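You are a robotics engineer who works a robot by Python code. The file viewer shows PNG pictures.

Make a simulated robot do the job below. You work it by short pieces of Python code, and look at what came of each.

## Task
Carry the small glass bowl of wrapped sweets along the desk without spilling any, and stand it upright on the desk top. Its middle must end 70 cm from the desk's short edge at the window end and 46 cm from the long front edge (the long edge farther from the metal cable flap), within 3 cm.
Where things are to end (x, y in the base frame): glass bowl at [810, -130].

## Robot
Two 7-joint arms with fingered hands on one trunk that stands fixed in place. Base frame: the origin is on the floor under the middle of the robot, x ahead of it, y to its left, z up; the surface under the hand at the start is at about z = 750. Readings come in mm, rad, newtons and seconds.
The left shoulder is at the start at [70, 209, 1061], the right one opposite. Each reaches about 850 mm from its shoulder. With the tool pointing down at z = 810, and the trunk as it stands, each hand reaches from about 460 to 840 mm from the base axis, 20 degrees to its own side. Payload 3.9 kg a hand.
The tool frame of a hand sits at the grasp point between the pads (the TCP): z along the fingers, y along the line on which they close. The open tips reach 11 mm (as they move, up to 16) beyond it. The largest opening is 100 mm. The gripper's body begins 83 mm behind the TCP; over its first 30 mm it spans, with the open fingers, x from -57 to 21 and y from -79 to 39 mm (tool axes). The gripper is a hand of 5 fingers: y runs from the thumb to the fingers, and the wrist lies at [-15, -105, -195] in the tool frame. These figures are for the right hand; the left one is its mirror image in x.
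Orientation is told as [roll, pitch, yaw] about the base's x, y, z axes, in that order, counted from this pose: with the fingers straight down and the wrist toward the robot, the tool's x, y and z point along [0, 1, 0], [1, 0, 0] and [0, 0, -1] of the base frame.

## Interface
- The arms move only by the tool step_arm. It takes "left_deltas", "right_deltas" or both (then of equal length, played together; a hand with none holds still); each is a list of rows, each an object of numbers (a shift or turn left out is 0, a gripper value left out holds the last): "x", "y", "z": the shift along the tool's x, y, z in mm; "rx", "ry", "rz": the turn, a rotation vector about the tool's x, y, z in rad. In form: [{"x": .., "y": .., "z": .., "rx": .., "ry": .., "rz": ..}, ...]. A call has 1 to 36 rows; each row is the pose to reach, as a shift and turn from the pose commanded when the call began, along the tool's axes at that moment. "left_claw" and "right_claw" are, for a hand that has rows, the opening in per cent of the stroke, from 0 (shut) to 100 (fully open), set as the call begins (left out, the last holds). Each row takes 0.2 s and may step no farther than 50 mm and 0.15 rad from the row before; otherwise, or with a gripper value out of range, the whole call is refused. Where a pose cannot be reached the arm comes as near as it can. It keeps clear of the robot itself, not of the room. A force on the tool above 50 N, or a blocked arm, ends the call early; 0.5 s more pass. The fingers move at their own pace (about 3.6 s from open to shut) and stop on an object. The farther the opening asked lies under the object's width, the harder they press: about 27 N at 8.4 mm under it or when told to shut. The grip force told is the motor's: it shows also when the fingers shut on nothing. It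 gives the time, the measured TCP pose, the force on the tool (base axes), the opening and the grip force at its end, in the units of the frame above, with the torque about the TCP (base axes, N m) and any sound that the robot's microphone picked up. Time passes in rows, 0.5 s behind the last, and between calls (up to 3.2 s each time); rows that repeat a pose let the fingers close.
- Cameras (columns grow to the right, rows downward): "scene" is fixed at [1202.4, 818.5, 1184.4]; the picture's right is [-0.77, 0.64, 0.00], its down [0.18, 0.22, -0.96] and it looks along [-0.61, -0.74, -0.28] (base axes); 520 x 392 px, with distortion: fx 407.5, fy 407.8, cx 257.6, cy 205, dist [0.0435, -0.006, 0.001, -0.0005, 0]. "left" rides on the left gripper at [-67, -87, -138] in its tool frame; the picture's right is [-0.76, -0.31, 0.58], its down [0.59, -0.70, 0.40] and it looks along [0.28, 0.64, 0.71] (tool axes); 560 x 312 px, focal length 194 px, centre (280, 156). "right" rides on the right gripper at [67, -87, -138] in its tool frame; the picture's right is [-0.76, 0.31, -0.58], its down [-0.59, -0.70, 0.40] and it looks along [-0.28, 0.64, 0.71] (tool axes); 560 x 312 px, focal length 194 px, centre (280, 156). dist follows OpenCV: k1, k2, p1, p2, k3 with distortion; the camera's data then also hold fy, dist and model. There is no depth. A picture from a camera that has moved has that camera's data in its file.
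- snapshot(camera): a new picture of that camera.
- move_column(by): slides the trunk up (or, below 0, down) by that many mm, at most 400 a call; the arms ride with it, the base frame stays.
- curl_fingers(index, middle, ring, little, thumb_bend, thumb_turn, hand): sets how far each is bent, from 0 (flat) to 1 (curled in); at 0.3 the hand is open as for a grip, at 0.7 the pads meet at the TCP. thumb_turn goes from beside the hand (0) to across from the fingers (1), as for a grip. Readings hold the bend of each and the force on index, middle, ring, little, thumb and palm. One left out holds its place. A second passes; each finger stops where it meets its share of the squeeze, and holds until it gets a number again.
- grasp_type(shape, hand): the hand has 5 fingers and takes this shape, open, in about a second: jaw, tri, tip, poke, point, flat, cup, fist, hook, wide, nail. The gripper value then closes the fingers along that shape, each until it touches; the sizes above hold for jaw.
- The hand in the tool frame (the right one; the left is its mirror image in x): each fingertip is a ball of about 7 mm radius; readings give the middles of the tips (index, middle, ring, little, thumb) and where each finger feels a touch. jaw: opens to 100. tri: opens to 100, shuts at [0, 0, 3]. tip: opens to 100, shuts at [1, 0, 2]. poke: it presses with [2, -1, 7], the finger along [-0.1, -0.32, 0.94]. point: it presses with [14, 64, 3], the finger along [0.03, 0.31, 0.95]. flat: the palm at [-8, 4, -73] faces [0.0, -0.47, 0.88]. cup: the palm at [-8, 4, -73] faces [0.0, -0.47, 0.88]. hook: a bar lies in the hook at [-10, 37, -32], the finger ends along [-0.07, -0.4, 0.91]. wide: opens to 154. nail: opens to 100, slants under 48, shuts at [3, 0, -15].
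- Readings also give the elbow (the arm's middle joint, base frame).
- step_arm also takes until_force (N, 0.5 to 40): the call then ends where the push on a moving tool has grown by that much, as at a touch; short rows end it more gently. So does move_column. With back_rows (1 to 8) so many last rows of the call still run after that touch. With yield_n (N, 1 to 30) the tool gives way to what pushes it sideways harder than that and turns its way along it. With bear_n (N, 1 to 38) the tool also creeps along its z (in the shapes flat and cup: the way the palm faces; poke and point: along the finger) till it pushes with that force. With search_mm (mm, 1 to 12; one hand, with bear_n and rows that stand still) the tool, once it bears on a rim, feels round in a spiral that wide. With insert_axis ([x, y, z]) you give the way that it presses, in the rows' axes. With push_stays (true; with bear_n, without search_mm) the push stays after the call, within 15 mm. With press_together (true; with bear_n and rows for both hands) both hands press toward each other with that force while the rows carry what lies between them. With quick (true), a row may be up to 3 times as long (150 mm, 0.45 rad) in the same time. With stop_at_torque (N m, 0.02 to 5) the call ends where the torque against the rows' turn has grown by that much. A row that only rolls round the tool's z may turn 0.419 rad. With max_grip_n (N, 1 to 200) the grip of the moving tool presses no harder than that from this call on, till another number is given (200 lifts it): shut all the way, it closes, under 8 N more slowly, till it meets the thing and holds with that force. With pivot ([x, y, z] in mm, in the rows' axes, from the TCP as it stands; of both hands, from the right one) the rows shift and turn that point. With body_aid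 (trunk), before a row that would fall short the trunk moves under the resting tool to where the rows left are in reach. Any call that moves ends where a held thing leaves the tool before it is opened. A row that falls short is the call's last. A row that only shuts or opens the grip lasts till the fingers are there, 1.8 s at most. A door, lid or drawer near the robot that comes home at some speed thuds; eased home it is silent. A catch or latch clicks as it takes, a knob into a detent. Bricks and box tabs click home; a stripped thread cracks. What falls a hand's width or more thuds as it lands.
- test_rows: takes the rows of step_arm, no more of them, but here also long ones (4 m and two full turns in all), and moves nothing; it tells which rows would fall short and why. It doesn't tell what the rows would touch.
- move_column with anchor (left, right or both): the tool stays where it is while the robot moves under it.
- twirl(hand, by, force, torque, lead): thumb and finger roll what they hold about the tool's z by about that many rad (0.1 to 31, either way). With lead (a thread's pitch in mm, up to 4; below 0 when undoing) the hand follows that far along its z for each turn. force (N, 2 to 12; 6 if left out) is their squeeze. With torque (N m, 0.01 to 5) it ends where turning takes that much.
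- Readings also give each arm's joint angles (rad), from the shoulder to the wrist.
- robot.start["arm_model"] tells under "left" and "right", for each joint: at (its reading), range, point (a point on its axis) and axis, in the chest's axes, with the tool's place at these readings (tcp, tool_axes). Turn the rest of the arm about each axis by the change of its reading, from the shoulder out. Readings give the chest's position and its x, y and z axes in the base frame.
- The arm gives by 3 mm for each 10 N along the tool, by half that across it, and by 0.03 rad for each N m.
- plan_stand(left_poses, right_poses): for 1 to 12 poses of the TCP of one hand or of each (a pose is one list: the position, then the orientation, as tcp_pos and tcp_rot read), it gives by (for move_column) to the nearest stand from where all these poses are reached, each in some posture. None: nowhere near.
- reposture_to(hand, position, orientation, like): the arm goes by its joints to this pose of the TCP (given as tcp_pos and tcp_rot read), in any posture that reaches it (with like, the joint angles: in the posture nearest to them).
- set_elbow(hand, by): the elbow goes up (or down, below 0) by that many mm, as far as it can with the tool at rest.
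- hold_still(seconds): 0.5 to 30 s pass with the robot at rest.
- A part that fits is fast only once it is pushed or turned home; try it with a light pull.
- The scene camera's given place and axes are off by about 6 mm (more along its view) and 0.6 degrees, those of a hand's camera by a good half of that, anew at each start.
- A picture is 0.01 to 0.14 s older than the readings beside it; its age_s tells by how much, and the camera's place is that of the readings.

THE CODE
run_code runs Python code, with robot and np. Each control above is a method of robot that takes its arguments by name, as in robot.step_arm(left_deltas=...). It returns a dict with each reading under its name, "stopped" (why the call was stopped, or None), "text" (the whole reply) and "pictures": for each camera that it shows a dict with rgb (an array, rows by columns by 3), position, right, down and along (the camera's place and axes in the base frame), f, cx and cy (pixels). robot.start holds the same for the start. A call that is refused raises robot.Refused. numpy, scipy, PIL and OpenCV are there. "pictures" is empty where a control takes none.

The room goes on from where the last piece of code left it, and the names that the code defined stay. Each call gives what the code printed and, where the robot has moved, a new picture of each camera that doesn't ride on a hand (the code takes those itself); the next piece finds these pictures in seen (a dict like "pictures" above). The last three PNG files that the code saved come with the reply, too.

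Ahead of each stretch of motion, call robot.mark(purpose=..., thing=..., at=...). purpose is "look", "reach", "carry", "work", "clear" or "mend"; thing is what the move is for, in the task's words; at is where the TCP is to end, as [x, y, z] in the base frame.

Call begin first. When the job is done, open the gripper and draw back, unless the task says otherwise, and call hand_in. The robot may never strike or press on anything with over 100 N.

Request:
begin()

```text
The code runs in /workdir/runs/start0.
t: 0.0
left_tcp_pos: [569.4, 88.9, 1044.5]
left_tcp_rot: [0.0, 0.0, -0.171]
left_wrist_force: [-0.2, -0.1, 0.5]
left_ft_torque: [-0.01, 0.0, 0.04]
left_finger_gap: 99.7
left_finger_force: 0.0
left_shape: jaw
left_bend: [0.3, 0.3, 0.3, 0.3, 0.3, 0.98]
left_finger forces: [0.0, 0.0, 0.0, 0.1, 0.1, 0.1]
left_fingertips: [[-6.1, 54.8, 0.3], [11.0, 57.5, 4.0], [28.4, 57.4, -0.1], [42.7, 54.3, -21.3], [0.3, -57.4, 2.7]]
left_joint angles: [2.548, 0.611, 0.888, 1.759, 1.539, 1.14, -2.628]
left_elbow: [225.0, 354.3, 1256.5]
right_tcp_pos: [511.2, -313.7, 1007.4]
right_tcp_rot: [0.0, 0.001, -0.171]
right_wrist_force: [0.4, 1.4, 0.3]
right_ft_torque: [0.02, 0.01, -0.02]
right_finger_gap: 99.7
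right_finger_force: 0.0
right_shape: jaw
right_bend: [0.3, 0.3, 0.3, 0.3, 0.3, 0.98]
right_finger forces: [0.1, 0.0, 0.0, 0.0, 0.1, 0.0]
right_fingertips: [[5.8, 54.2, 0.0], [-11.1, 57.4, 4.9], [-27.4, 56.7, -0.3], [-42.5, 53.2, -21.0], [0.1, -58.0, 2.5]]
right_joint angles: [2.96, -0.311, -0.478, 2.054, 1.098, -0.66, -0.663]
right_elbow: [145.8, -132.5, 1329.5]
trunk travel left (down, up): [-703.0, 137.0]
chest position: [0.7, -0.4, 1060.0]
chest axes: [[1.0, 0.0, 0.0], [0.0, 1.0, 0.0], [0.0, 0.0, 1.0]]
at 0 s; pictures: scene
```

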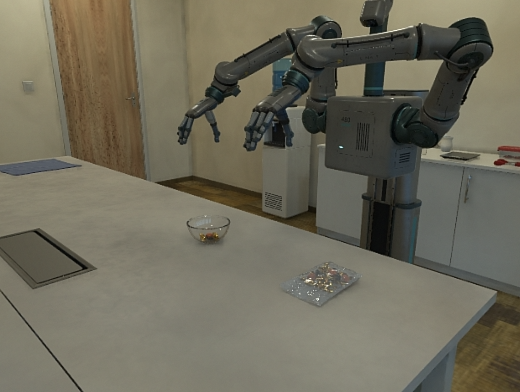

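```python
from PIL import Image
import cv2
print(robot.start.keys())
P={}
for c in ['scene','left','right']:
    r=robot.snapshot(camera=c)
    p=r['pictures'][c]; P[c]=p
    print(c,{k:v for k,v in p.items() if k!='rgb'})
    im=Image.fromarray(p['rgb']); im.resize((im.width*3,im.height*3),Image.LANCZOS).save(f'{c}0.png')
print(robot.start['arm_model'])
```

```text
dict_keys(['stopped', 'text', 't', 'left_tcp_pos', 'left_tcp_rot', 'left_wrist_force', 'left_ft_torque', 'left_finger_gap', 'left_finger_force', 'left_shape', 'left_bend', 'left_finger forces', 'left_fingertips', 'left_joint angles', 'left_elbow', 'right_tcp_pos', 'right_tcp_rot', 'right_wrist_force', 'right_ft_torque', 'right_finger_gap', 'right_finger_force', 'right_shape', 'right_bend', 'right_finger forces', 'right_fingertips', 'right_joint angles', 'right_elbow', 'trunk travel left (down, up)', 'chest position', 'chest axes', 'pictures', 'arm_model'])
scene {'position': array([1202.4,  818.5, 1184.4]), 'right': array([-0.7688,  0.6395,  0.    ]), 'down': array([ 0.1789,  0.2151, -0.9601]), 'along': array([-0.614 , -0.7381, -0.2798]), 'f': 407.5, 'cx': 257.6, 'cy': 205.0, 'fy': 407.8, 'dist': array([ 0.0435, -0.006 ,  0.001 , -0.0005,  0.    ]), 'model': 'radial', 'age_s': 0.061}
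left {'position': array([ 476.5,   38.7, 1183. ]), 'right': array([-0.4315, -0.6927, -0.5779]), 'down': array([-0.5924,  0.7007, -0.3977]), 'along': array([ 0.6804,  0.1707, -0.7127]), 'f': 194.5, 'cx': 280.0, 'cy': 156.0, 'age_s': 0.036}
right {'position': array([ 436.5, -231.8, 1144.2]), 'right': array([ 0.1718, -0.7986,  0.5767]), 'down': array([-0.7934, -0.4592, -0.3996]), 'along': array([ 0.584 , -0.3889, -0.7125]), 'f': 194.5, 'cx': 280.0, 'cy': 156.0, 'age_s': 0.023}
{'left': {'at': [2.54783, 0.61052, 0.88837, 1.75964, 1.53955, 1.14022, -2.62777], 'range': [[-1.15192, 2.96706], [-0.40143, 2.56563], [-2.56563, 2.56563], [0.03491, 2.51327], [-2.86234, 2.86234], [-2.86234, 2.86234], [-3.00197, 3.00197]], 'point': [[70.0, 139.5, 0.0], [70.0, 208.7, 0.0], [109.6, 258.3, 58.7], [225.0, 355.1, 196.1], [315.1, 289.3, 204.0], [469.0, 121.6, 178.4], [501.6, 115.9, 134.4]], 'axis': [[0.0, -1.0, 0.0], [-0.8288, 0.0, 0.5595], [-0.4584, -0.5733, -0.6791], [0.441, 0.5167, -0.7339], [-0.6718, 0.7322, 0.1118], [0.1671, 0.7363, 0.6556], [-0.5931, 0.1029, 0.7985]], 'slides': [False, False, False, False, False, False, False], 'tcp': [570.1, 88.8, -16.6], 'tool_axes': [[0.171, 0.9853, 0.0], [0.9853, -0.171, 0.0002], [0.0002, 0.0, -1.0]]}, 'right': {'at': [2.96008, -0.31084, -0.47735, 2.05443, 1.09781, -0.66008, -0.66392], 'range': [[-1.15192, 2.96706], [-0.40143, 2.56563], [-2.56563, 2.56563], [0.03491, 2.51327], [-2.86234, 2.86234], [-2.86234, 2.86234], [-3.00197, 3.00197]], 'point': [[70.0, -139.5, 0.0], [70.0, -208.7, 0.0], [84.8, -182.3, 80.9], [146.2, -133.6, 269.2], [240.3, -188.7, 244.4], [404.3, -310.0, 140.2], [436.9, -315.6, 96.3]], 'axis': [[0.0, -1.0, 0.0], [0.9836, 0.0, -0.1805], [0.1719, 0.3058, 0.9364], [0.4029, 0.8457, -0.3501], [0.716, -0.5295, -0.455], [-0.2403, -0.6503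, -0.7207], [0.5929, -0.1031, -0.7987]], 'slides': [False, False, False, False, False, False, False], 'tcp': [510.5, -313.2, -54.8], 'tool_axes': [[0.1715, 0.9852, 0.0001], [0.9852, -0.1715, -0.0001], [-0.0001, 0.0001, -1.0]]}}
at 0 s; pictures: scene0.png, left0.png, right0.png
```

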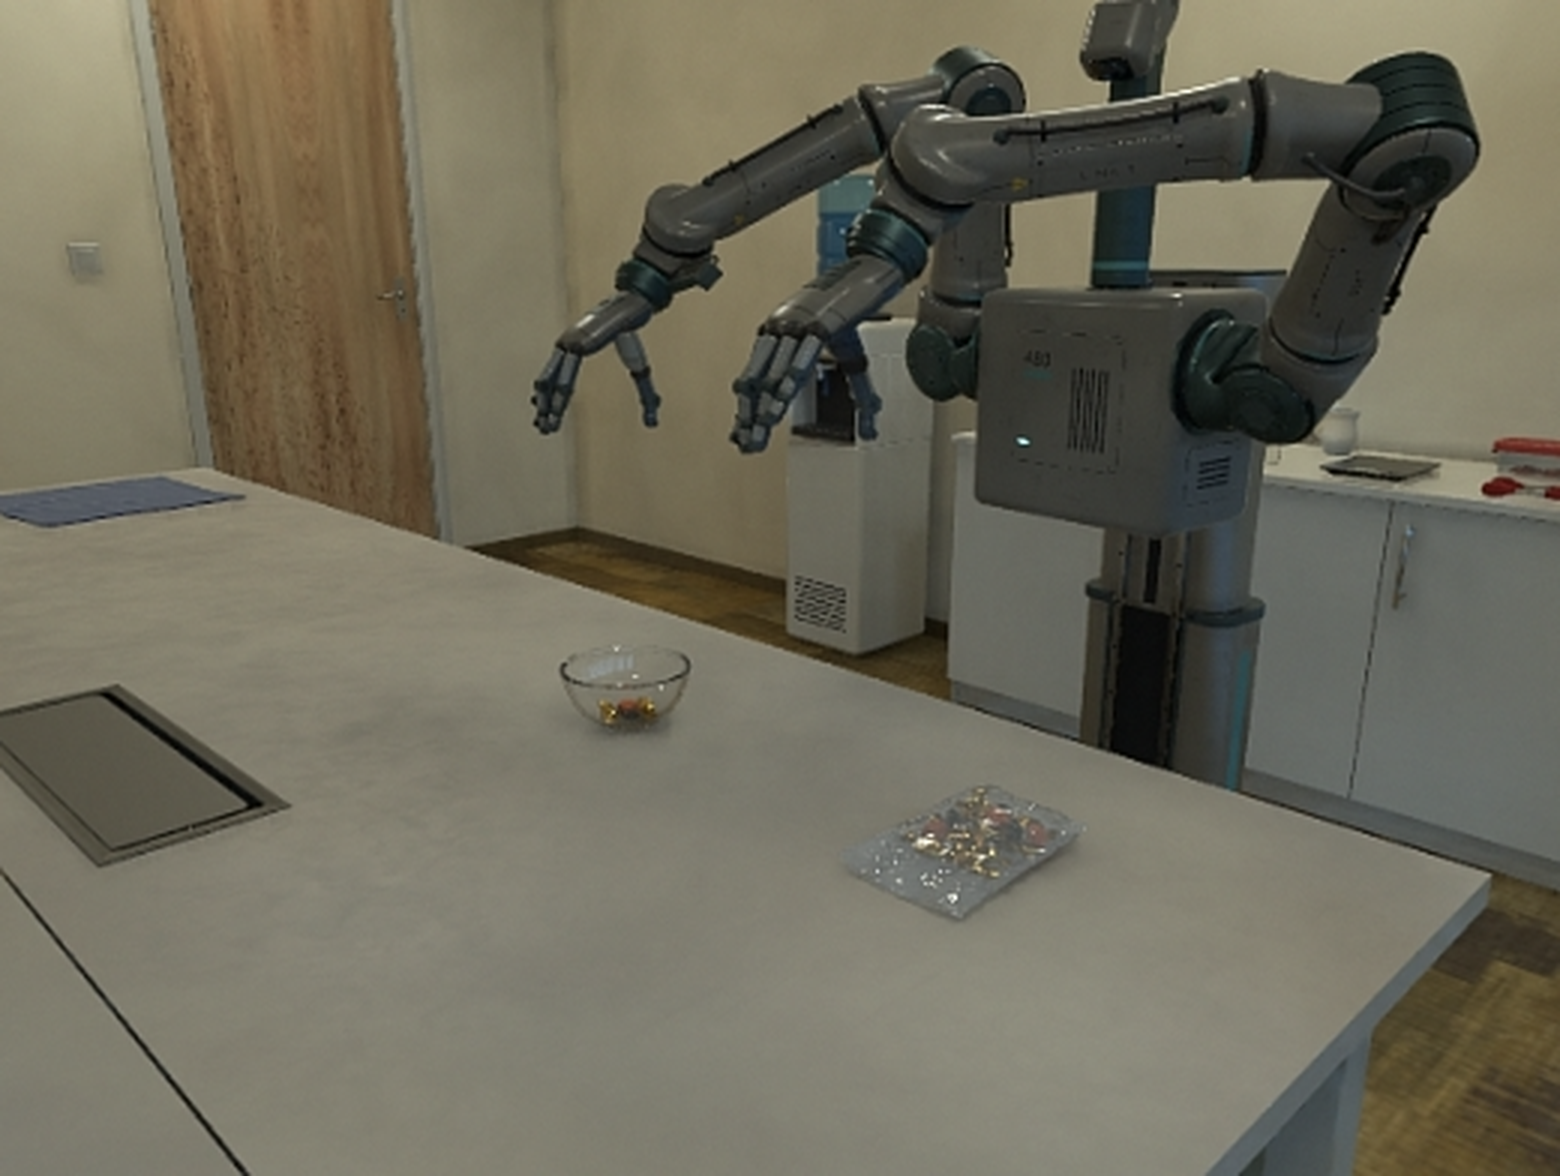

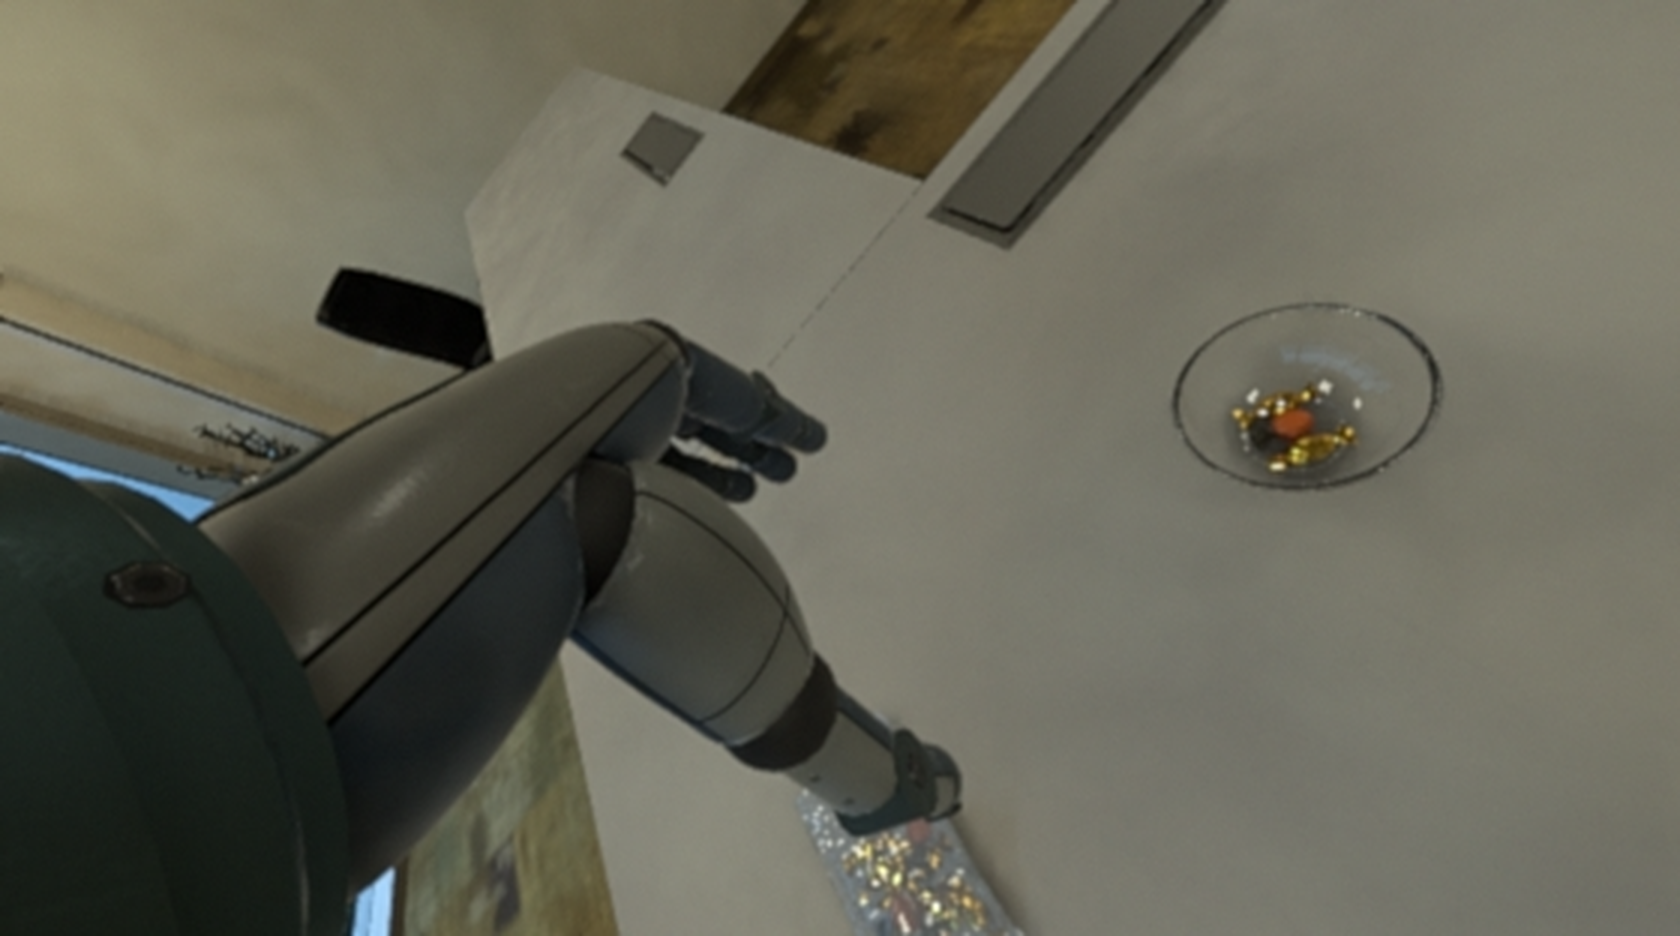

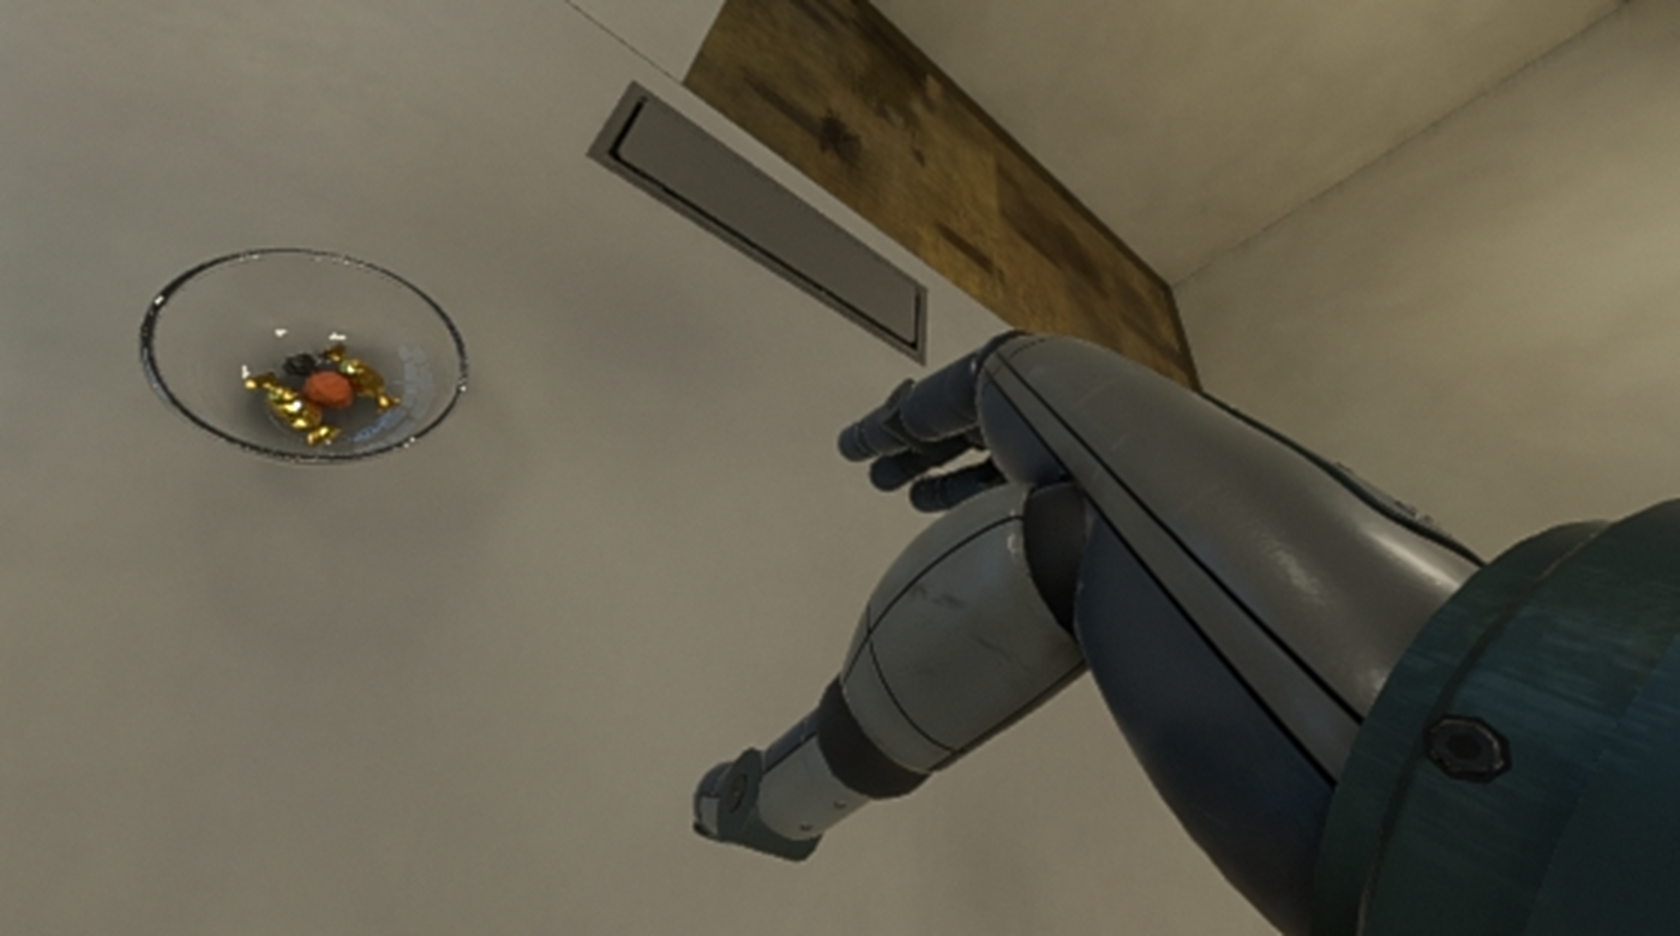

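```python
def crop(p,x0,y0,x1,y1,s,name):
    im=Image.fromarray(p['rgb']).crop((x0,y0,x1,y1)); im=im.resize((im.width*s,im.height*s),Image.BICUBIC); im.save(name); return im
crop(P['scene'],175,200,245,255,14,'a.png')
crop(P['left'],380,90,490,175,10,'b.png')
crop(P['right'],38,72,168,165,9,'c.png')
def ray(p,u,v):
    if 'dist' in p:
        K=np.array([[p['f'],0,p['cx']],[0,p['fy'],p['cy']],[0,0,1]])
        x,y=cv2.undistortPoints(np.array([[[u,v]]],float),K,np.array(p['dist']))[0,0]
    else:
        x=(u-p['cx'])/p['f']; y=(v-p['cy'])/p['f']
    d=np.array(p['along'])+x*np.array(p['right'])+y*np.array(p['down'])
    return np.array(p['position']),d/np.linalg.norm(d)
def onz(p,u,v,z=750):
    o,d=ray(p,u,v); return o+d*(z-o[2])/d[2]
def proj(p,X):
    X=np.atleast_2d(X)-np.array(p['position'])
    x=X@np.array(p['right'])/(X@np.array(p['along'])); y=X@np.array(p['down'])/(X@np.array(p['along']))
    if 'dist' in p:
        k1,k2,p1,p2,k3=p['dist']; r2=x*x+y*y; g=1+k1*r2+k2*r2*r2+k3*r2**3
        x,y=x*g+2*p1*x*y+p2*(r2+2*x*x), y*g+p1*(r2+2*y*y)+2*p2*x*y
    return np.stack([x*p['f']+p['cx'],y*p.get('fy',p['f'])+p['cy']],1)
s=P['scene']
for n,(u,v) in dict(corner=(1490,875),front1=(1100,750),front2=(460,548),farcorner=(205,467),short=(1210,1172),flap1=(290,806),flap2=(100,866),flap3=(118,684),bowl=(626,722),back1=(0,868),back2=(245,1172)).items():
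    print(n,onz(s,u/3-.33,v/3-.33).round())
for n,(u,v) in dict(flap1=(1009,249),flap2=(927,215),short=(560,655),short2=(615,930)).items():
    print('L',n,onz(P['left'],u/3,v/3).round())
for n,(u,v) in dict(flap1=(586,153),flap2=(634,81),flap3=(925,365),flap4=(927,289)).items():
    print('R',n,onz(P['right'],u/3,v/3).round())
```

```text
corner [278. 525. 750.]
front1 [300. 203. 750.]
front2 [ 383. -933.  750.]
farcorner [  456. -1989.   750.]
short [710. 564. 750.]
flap1 [ 913. -153.  750.]
flap2 [1055. -139.  750.]
flap3 [ 945. -574.  750.]
bowl [ 597. -135.  750.]
back1 [1110. -183.  750.]
back2 [1075.  258.  750.]
L flap1 [ 937. -135.  750.]
L flap2 [1080. -125.  750.]
L short [1013.  598.  750.]
L short2 [680. 573. 750.]
R flap1 [ 931. -123.  750.]
R flap2 [1072. -112.  750.]
R flap3 [ 966. -531.  750.]
R flap4 [1104. -519.  750.]
at 0 s; pictures: a.png, b.png, c.png
```

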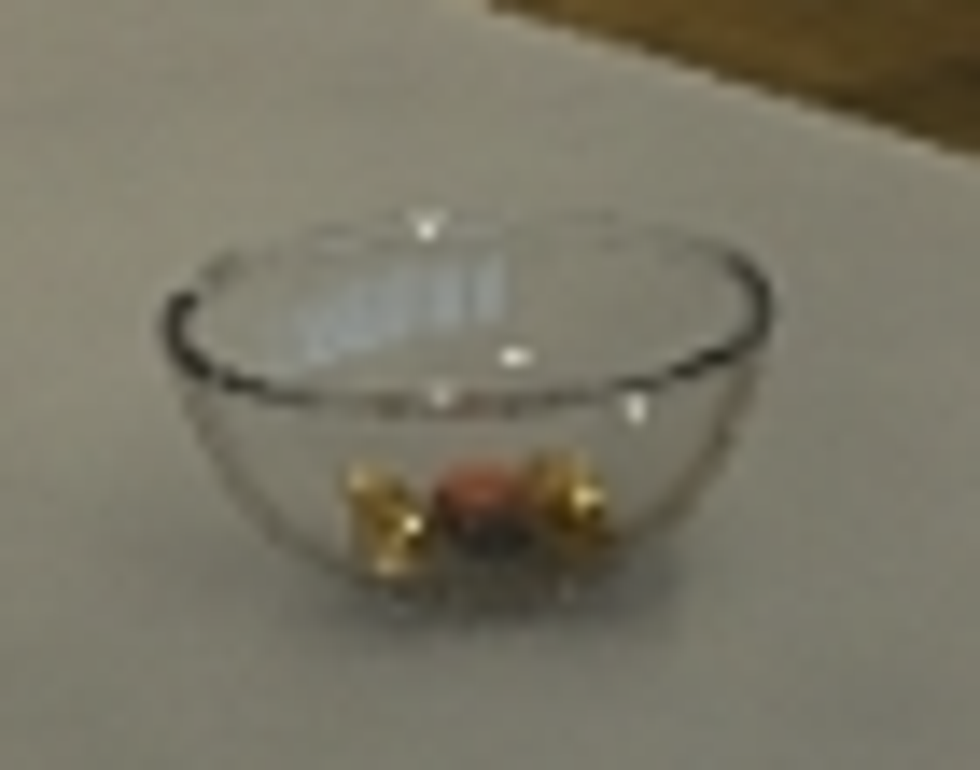

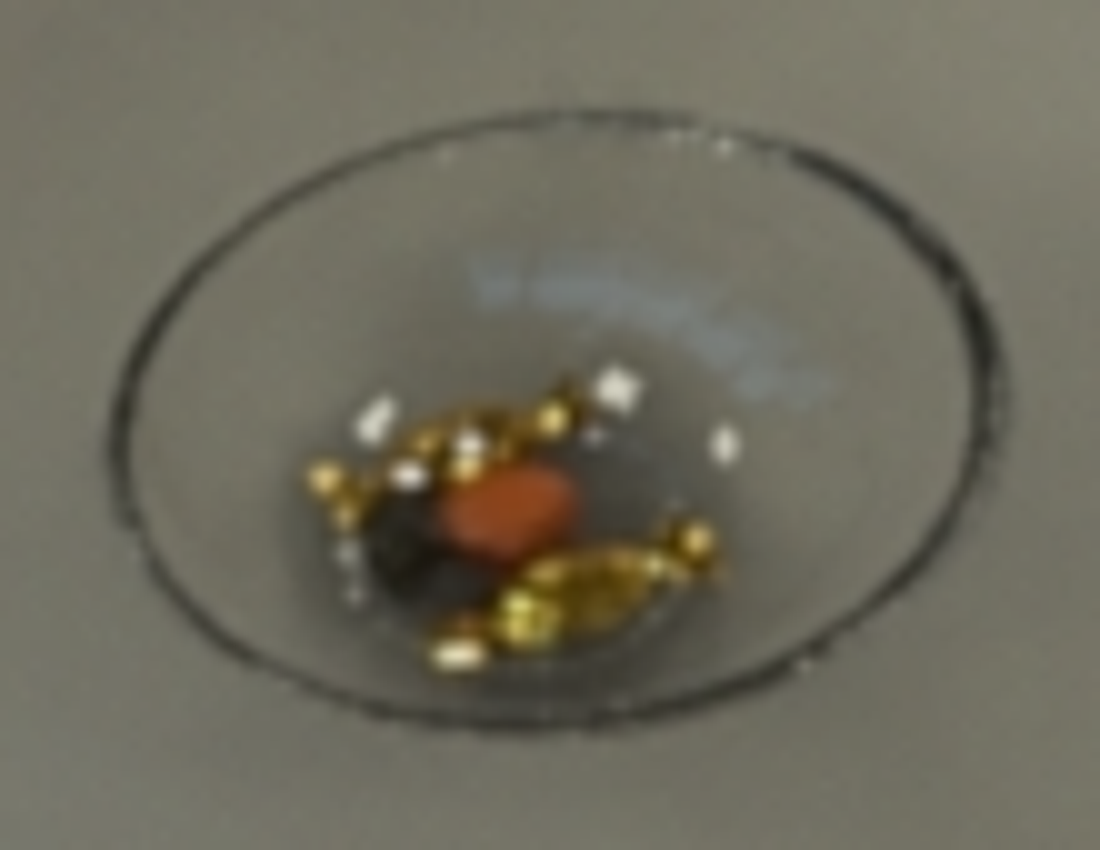

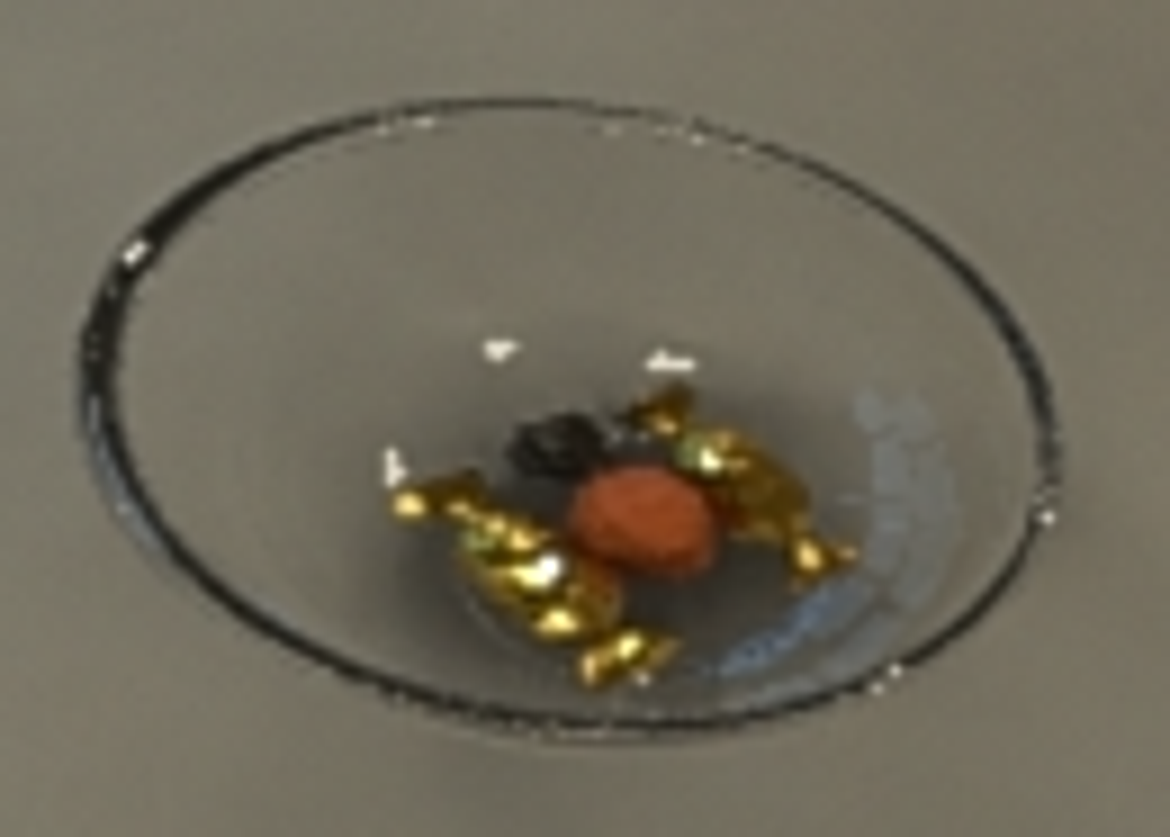

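```python
from scipy.optimize import least_squares
def cv(pts,x0,y0,s): return np.array(pts,float)/s+[x0,y0]
rim={'scene':cv([(172,325),(200,372),(300,400),(400,408),(560,402),(680,375),(750,335),(765,300),(735,260),(600,222),(430,226),(320,240),(215,272)],175,200,14)-0.5,
'left':cv([(120,440),(150,335),(250,222),(400,148),(580,118),(700,128),(820,168),(940,260),(985,360),(970,470),(900,580),(780,672),(640,718),(500,724),(370,707),(240,652),(150,560)],380,90,10)-0.5,
'right':cv([(98,370),(130,260),(230,175),(350,122),(500,103),(700,128),(850,185),(970,280),(1040,410),(1045,510),(980,610),(850,692),(700,725),(550,724),(400,692),(260,622),(160,535),(110,440)],38,72,9)-0.5}
def fit(P,rim,cams,x0=(600,-120,800,60)):
    def res(q):
        out=[]
        for c in cams:
            for u,v in rim[c]:
                X=onz(P[c],u,v,q[2]); out.append((np.hypot(X[0]-q[0],X[1]-q[1])-q[3])*(0.2 if c=='scene' else 1))
        return out
    r=least_squares(res,x0); return r.x.round(1),np.std(r.fun).round(2)
print(fit(P,rim,['left','right']),fit(P,rim,['left','right','scene']))
for c in rim:
    for z in (800,805,810):
        X=np.array([onz(P[c],u,v,z) for u,v in rim[c]])
        r=least_squares(lambda q:np.hypot(X[:,0]-q[0],X[:,1]-q[1])-q[2],[600,-120,60]); print(c,z,r.x.round(1),np.std(r.fun).round(2))
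def tri(obs):
    A=np.zeros((3,3));b=np.zeros(3)
    for p,u,v in obs:
        o,d=ray(p,u,v);M=np.eye(3)-np.outer(d,d);A+=M;b+=M@o
    X=np.linalg.solve(A,b)
    return X.round(1),[(proj(p,X)[0]-[u,v]).round(1) for p,u,v in obs]
print(tri([(P['left'],1009/3-.5,249/3-.5),(P['right'],586/3-.5,153/3-.5)]))
print(tri([(P['left'],927/3-.5,215/3-.5),(P['right'],634/3-.5,81/3-.5)]))
print('orange',tri([(P['left'],380+51-.5,90+51.2-.5),(P['right'],38+645/9-.5,72+520/9-.5)]))
```

```text
(array([ 613.7, -113.1,  813. ,   58.9]), np.float64(3.55)) (array([ 612.9, -113.1,  814.8,   58.6]), np.float64(3.1))
scene 800 [ 583.7 -153.8   62.7] 1.09
scene 805 [ 591.7 -141.1   61.9] 1.08
scene 810 [ 599.8 -128.5   61. ] 1.07
left 800 [ 623.9 -119.2   60.7] 0.51
left 805 [ 622.  -117.1   59.9] 0.51
left 810 [ 620.  -115.    59.1] 0.5
right 800 [ 615.8 -107.6   61. ] 0.64
right 805 [ 613.2 -109.5   60.2] 0.63
right 810 [ 610.6 -111.3   59.3] 0.62
(array([ 915. , -126.2,  768.2]), [array([0.8, 1.2]), array([ 1. , -1.3])])
(array([1049.4, -115.9,  769.5]), [array([0.7, 1.1]), array([ 0.9, -1.2])])
orange (array([ 614.2, -112.4,  773.7]), [array([1.9, 2. ]), array([ 2.2, -2.2])])
at 0 s; pictures: none, as the robot has not moved
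```

```python
from scipy.spatial.transform import Rotation as Rot
from PIL import ImageDraw
R0=np.array([[0,1,0],[1,0,0],[0,0,-1]],float).T
def Rm(rpy): return Rot.from_euler('xyz',rpy).as_matrix()@R0
st=robot.start
print(Rm(st['right_tcp_rot']).T)
# average several stills for less grain
for c in P:
    ims=[robot.snapshot(camera=c)['pictures'][c]['rgb'].astype(float) for _ in range(4)]
    P[c]=dict(P[c]); P[c]['rgb']=np.mean(ims,0).round().astype(np.uint8)
def tips(r,h): return np.array(r[h+'_tcp_pos'])+np.array(r[h+'_fingertips'])@Rm(r[h+'_tcp_rot']).T
def cropm(p,x0,y0,x1,y1,s,name,pts=None,gam=0.7):
    a=(255*(p['rgb']/255.)**gam).astype(np.uint8)
    im=Image.fromarray(a).crop((x0,y0,x1,y1)); im=im.resize((im.width*s,im.height*s),Image.BICUBIC)
    d=ImageDraw.Draw(im)
    if pts is not None:
        for u,v in proj(p,pts):
            U=(u+.5-x0)*s;V=(v+.5-y0)*s; d.ellipse([U-2,V-2,U+2,V+2],fill=(255,0,0))
    im.save(name)
cropm(P['scene'],165,70,315,160,10,'a.png',np.vstack([tips(st,'left'),tips(st,'right')]))
cropm(P['right'],220,100,380,300,6,'b.png',tips(st,'right'))
cropm(P['left'],180,100,340,300,6,'c.png',tips(st,'left'))
```

```text
[[ 1.70167849e-01  9.85415092e-01  0.00000000e+00]
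 [ 9.85414599e-01 -1.70167764e-01 -9.99999833e-04]
 [-9.85414928e-04  1.70167821e-04 -9.99999500e-01]]
at 0 s; pictures: a.png, b.png, c.png
```

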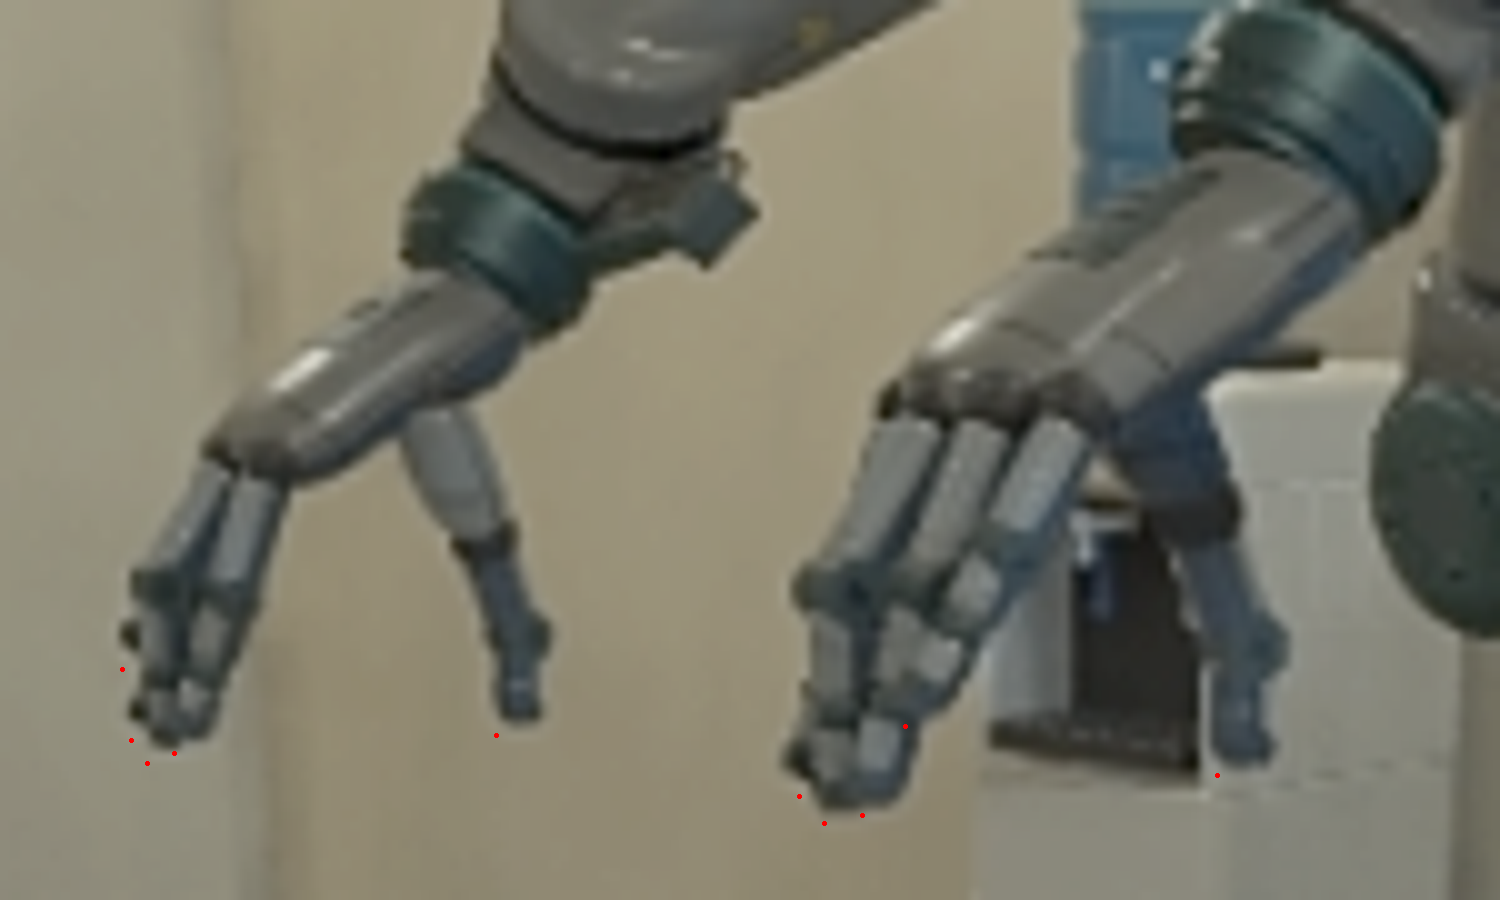

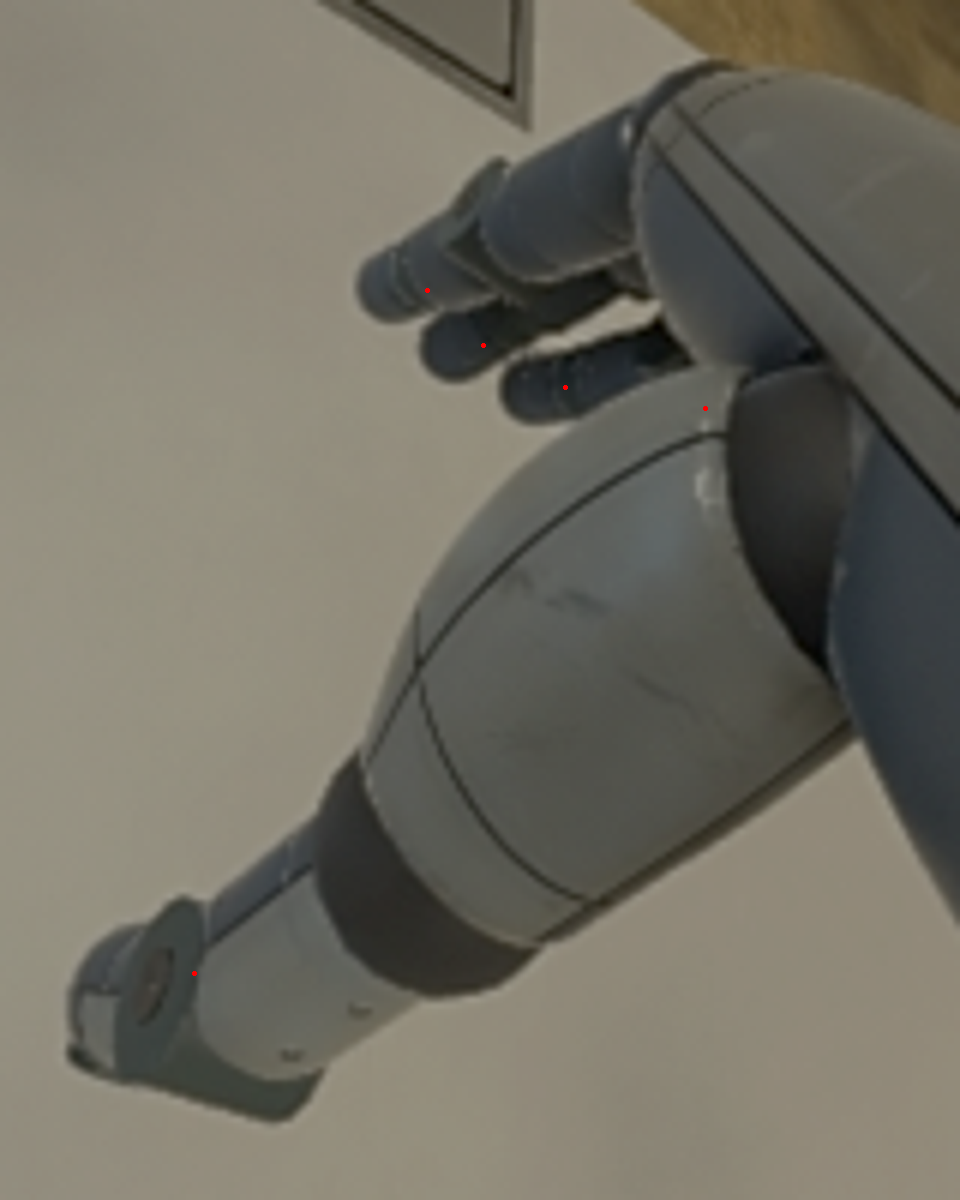

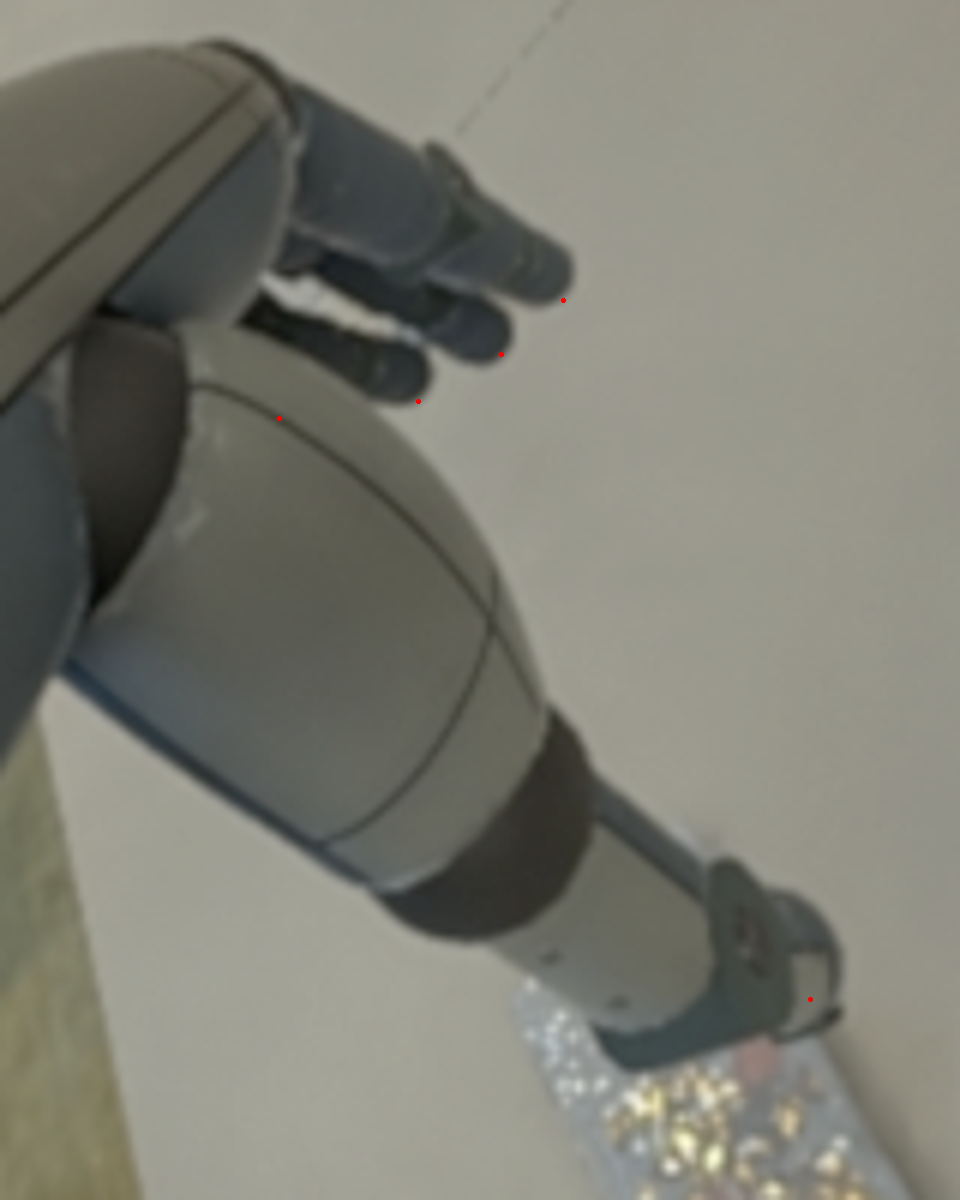

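```python
cropm(P['left'],300,0,420,95,9,'a.png')
cropm(P['right'],185,15,320,130,8,'b.png')
cropm(P['scene'],0,220,110,300,10,'c.png')
rs=[robot.snapshot(camera='scene') for _ in range(6)]
print(rs[0].keys())
```

```text
dict_keys(['stopped', 'text', 'taken', 'pictures'])
at 0 s; pictures: a.png, b.png, c.png
```

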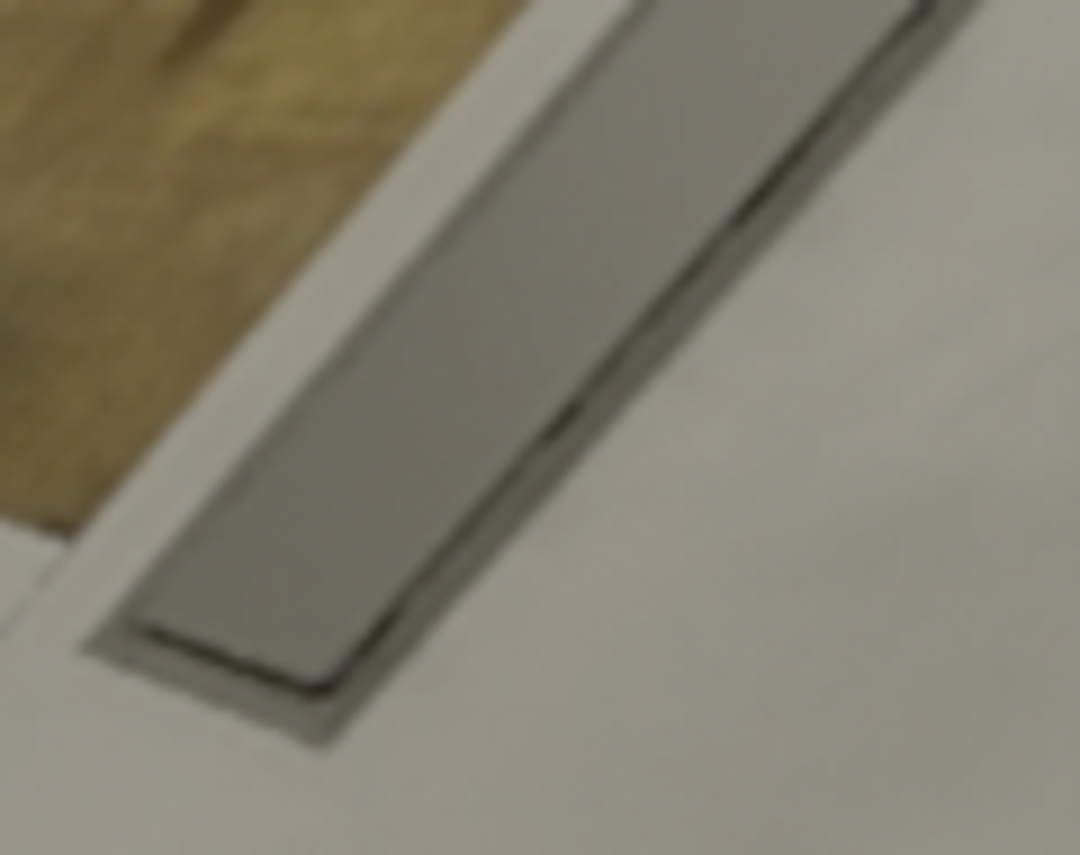

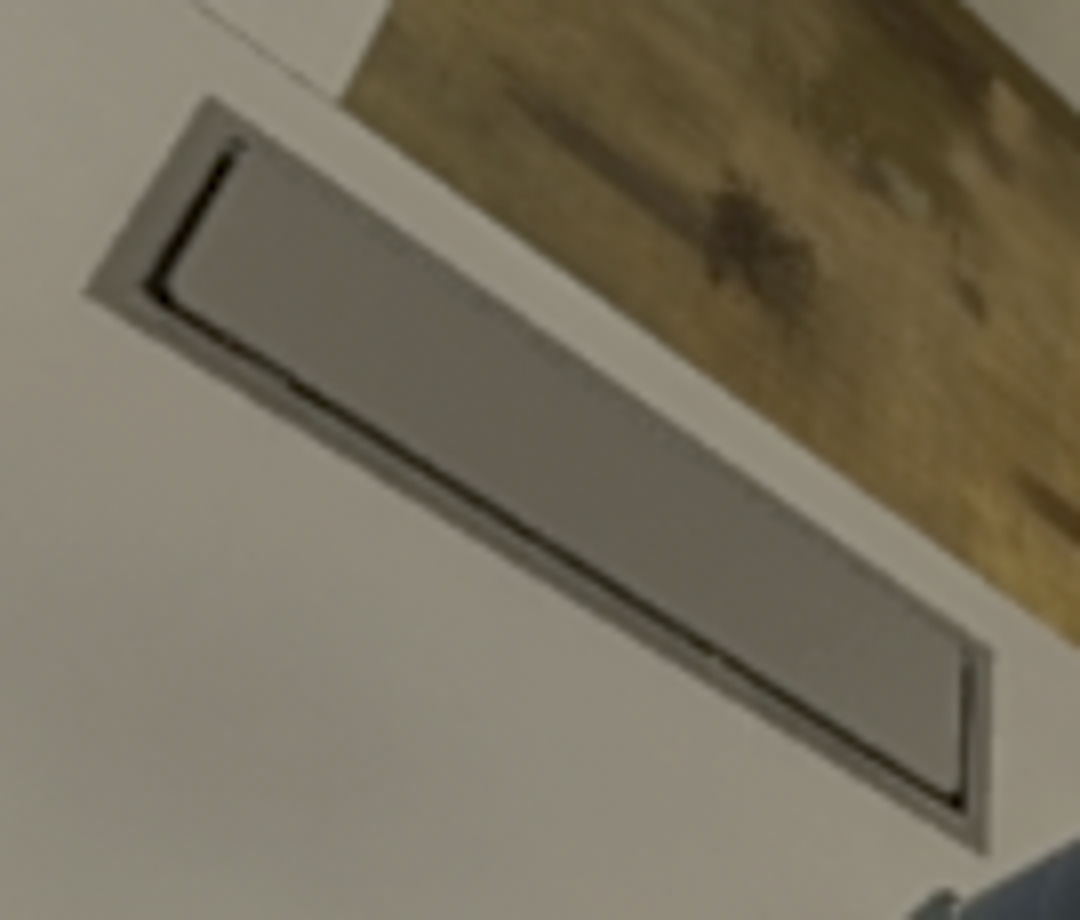

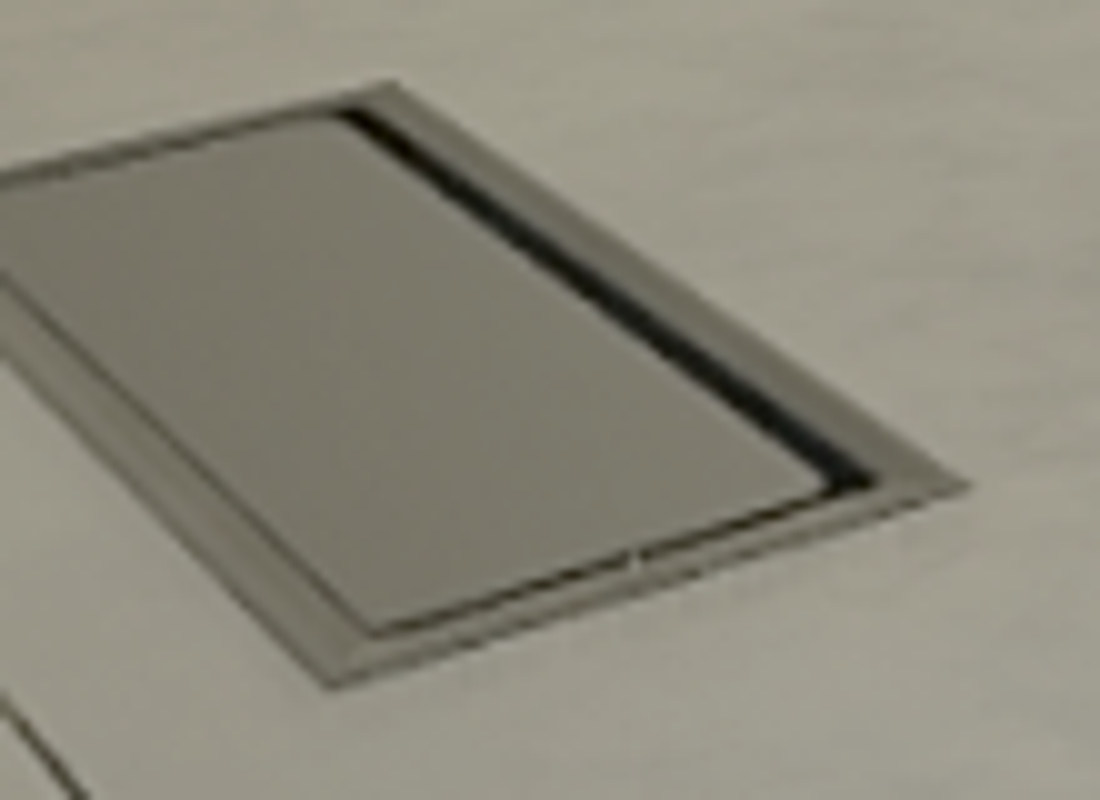

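```python
def adj(p,q):
    # q: shift (cam axes), rotvec (cam axes)
    A=np.stack([p['right'],p['down'],p['along']],1)
    B=A@Rot.from_rotvec(q[3:6]).as_matrix()
    n=dict(p); n['position']=np.array(p['position'])+A@q[:3]; n['right'],n['down'],n['along']=B.T
    return n
nom=np.array([[6,54.7,0.1],[-11,57.4,4.3],[-28,57.2,-0.1],[-42.7,53.8,-21],[0,-57.8,2.7]])
TR=np.array(st['right_tcp_pos'])+nom@Rm(st['right_tcp_rot']).T
TL=np.array(st['left_tcp_pos'])+(nom*[-1,1,1])@Rm(st['left_tcp_rot']).T
known={'right':(TR[[0,1,2,4]],cv([(388,290),(453,348),(531,392),(130,1000)],220,100,6)-.5,[.6,.6,.6,1.5]),
'left':(TL[[0,1,2,4]],cv([(540,272),(480,332),(399,374),(782,965)],180,100,6)-.5,[.6,.6,.6,1.5]),
'scene':(np.array([TR[4],TR[1],TL[4],TL[1]]),cv([(517,700),(167,727),(1238,738),(843,786)],165,70,10)-.5,[.6]*4)}
fl={'left':{0:(327,752),1:(76,650)},'right':{0:(82,292),1:(210,92),2:(988,858),3:(995,650)},'scene':{0:(975,486),1:(332,693),2:(392,79)}}
org={'left':(300,0,9),'right':(185,15,8),'scene':(0,220,10)}
cams=['left','right','scene']
def res(x):
    out=[]; b=x[18:22]; zf=x[22]; F=np.c_[x[23:31].reshape(4,2),np.full(4,zf)]; O=x[31:34]
    for i,c in enumerate(cams):
        q=x[6*i:6*i+6]; p=adj(P[c],q)
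        sp,sr=((4,4,8),0.008) if c=='scene' else ((2.5,2.5,4),0.005)
        out+=list(q[:3]/sp)+list(q[3:]/sr)
        X,U,sg=known[c]; out+=list(((proj(p,X)-U)/np.array(sg)[:,None]).ravel())
        for k,uv in fl[c].items(): out+=list((proj(p,F[k])[0]-(cv([uv],*org[c])[0]-.5))/0.4)
        th=np.linspace(0,2*np.pi,1441); C=proj(p,np.c_[b[0]+b[3]*np.cos(th),b[1]+b[3]*np.sin(th),np.full(len(th),b[2])])
        for uv in rim[c]:
            j=np.argmin(np.linalg.norm(C[:-1]-uv,axis=1)); t=C[j+1]-C[j]; t/=np.linalg.norm(t); d=uv-C[j]
            out.append((t[0]*d[1]-t[1]*d[0])/0.7)
        ou={'left':(430.5,140.7),'right':(109.2,129.3),'scene':(175+485/14-.5,200+500/14-.5)}[c]
        out+=list((proj(p,O)[0]-ou)/0.7)
    return np.array(out)
x0=np.r_[np.zeros(18),614,-113,810,59,755,925,-130,1065,-120,955,-535,1095,-525,614,-112,770]
r=least_squares(res,x0,x_scale=np.r_[[1,1,1,.002,.002,.002]*3,np.ones(16)])
sd=np.sqrt(np.diag(np.linalg.inv(r.jac.T@r.jac)))
np.set_printoptions(suppress=True,precision=3)
print(r.cost,len(r.fun)); print(r.x[:18].reshape(3,6)); print(r.x[18:]); print(sd[18:])
Q={c:r.x[6*i:6*i+6] for i,c in enumerate(cams)}
s=adj(P['scene'],Q['scene']); zd=r.x[22]-1
E={n:onz(s,u/3-.5,v/3-.5,zd) for n,(u,v) in dict(corner=(1490,875),front1=(1100,750),front2=(460,548),farcorner=(205,467),short=(1210,1172)).items()}
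print(E)
print(robot.plan_stand(right_poses=[[614,-110,795,0,0,0],[810,-128,795,0,0,0],[810,-128,850,0,0,0]]))
```

```text
17.74288459994239 114
[[ 2.958  3.698 -0.943 -0.004  0.005 -0.005]
 [ 6.049 -1.711  3.394 -0.006  0.003 -0.005]
 [-0.447 -0.786 -2.576 -0.01  -0.005  0.003]]
[ 615.791 -117.058  804.938   59.732  752.655  926.644 -131.236 1067.967
 -118.908  963.316 -537.164 1104.113 -524.315  615.589 -117.116  764.471]
[1.03  0.856 1.353 0.255 2.03  2.15  1.308 2.733 1.588 2.49  2.798 4.788
 3.326 1.341 1.105 2.079]
{'corner': array([306.629, 531.402, 751.655]), 'front1': array([331.795, 219.078, 751.655]), 'front2': array([ 425.945, -869.976,  751.655]), 'farcorner': array([  507.197, -1860.681,   751.655]), 'short': array([723.78 , 568.547, 751.655])}
{'stopped': None, 'text': 'by: None', 'by': None, 'pictures': {}}
at 0 s; pictures: scene
```

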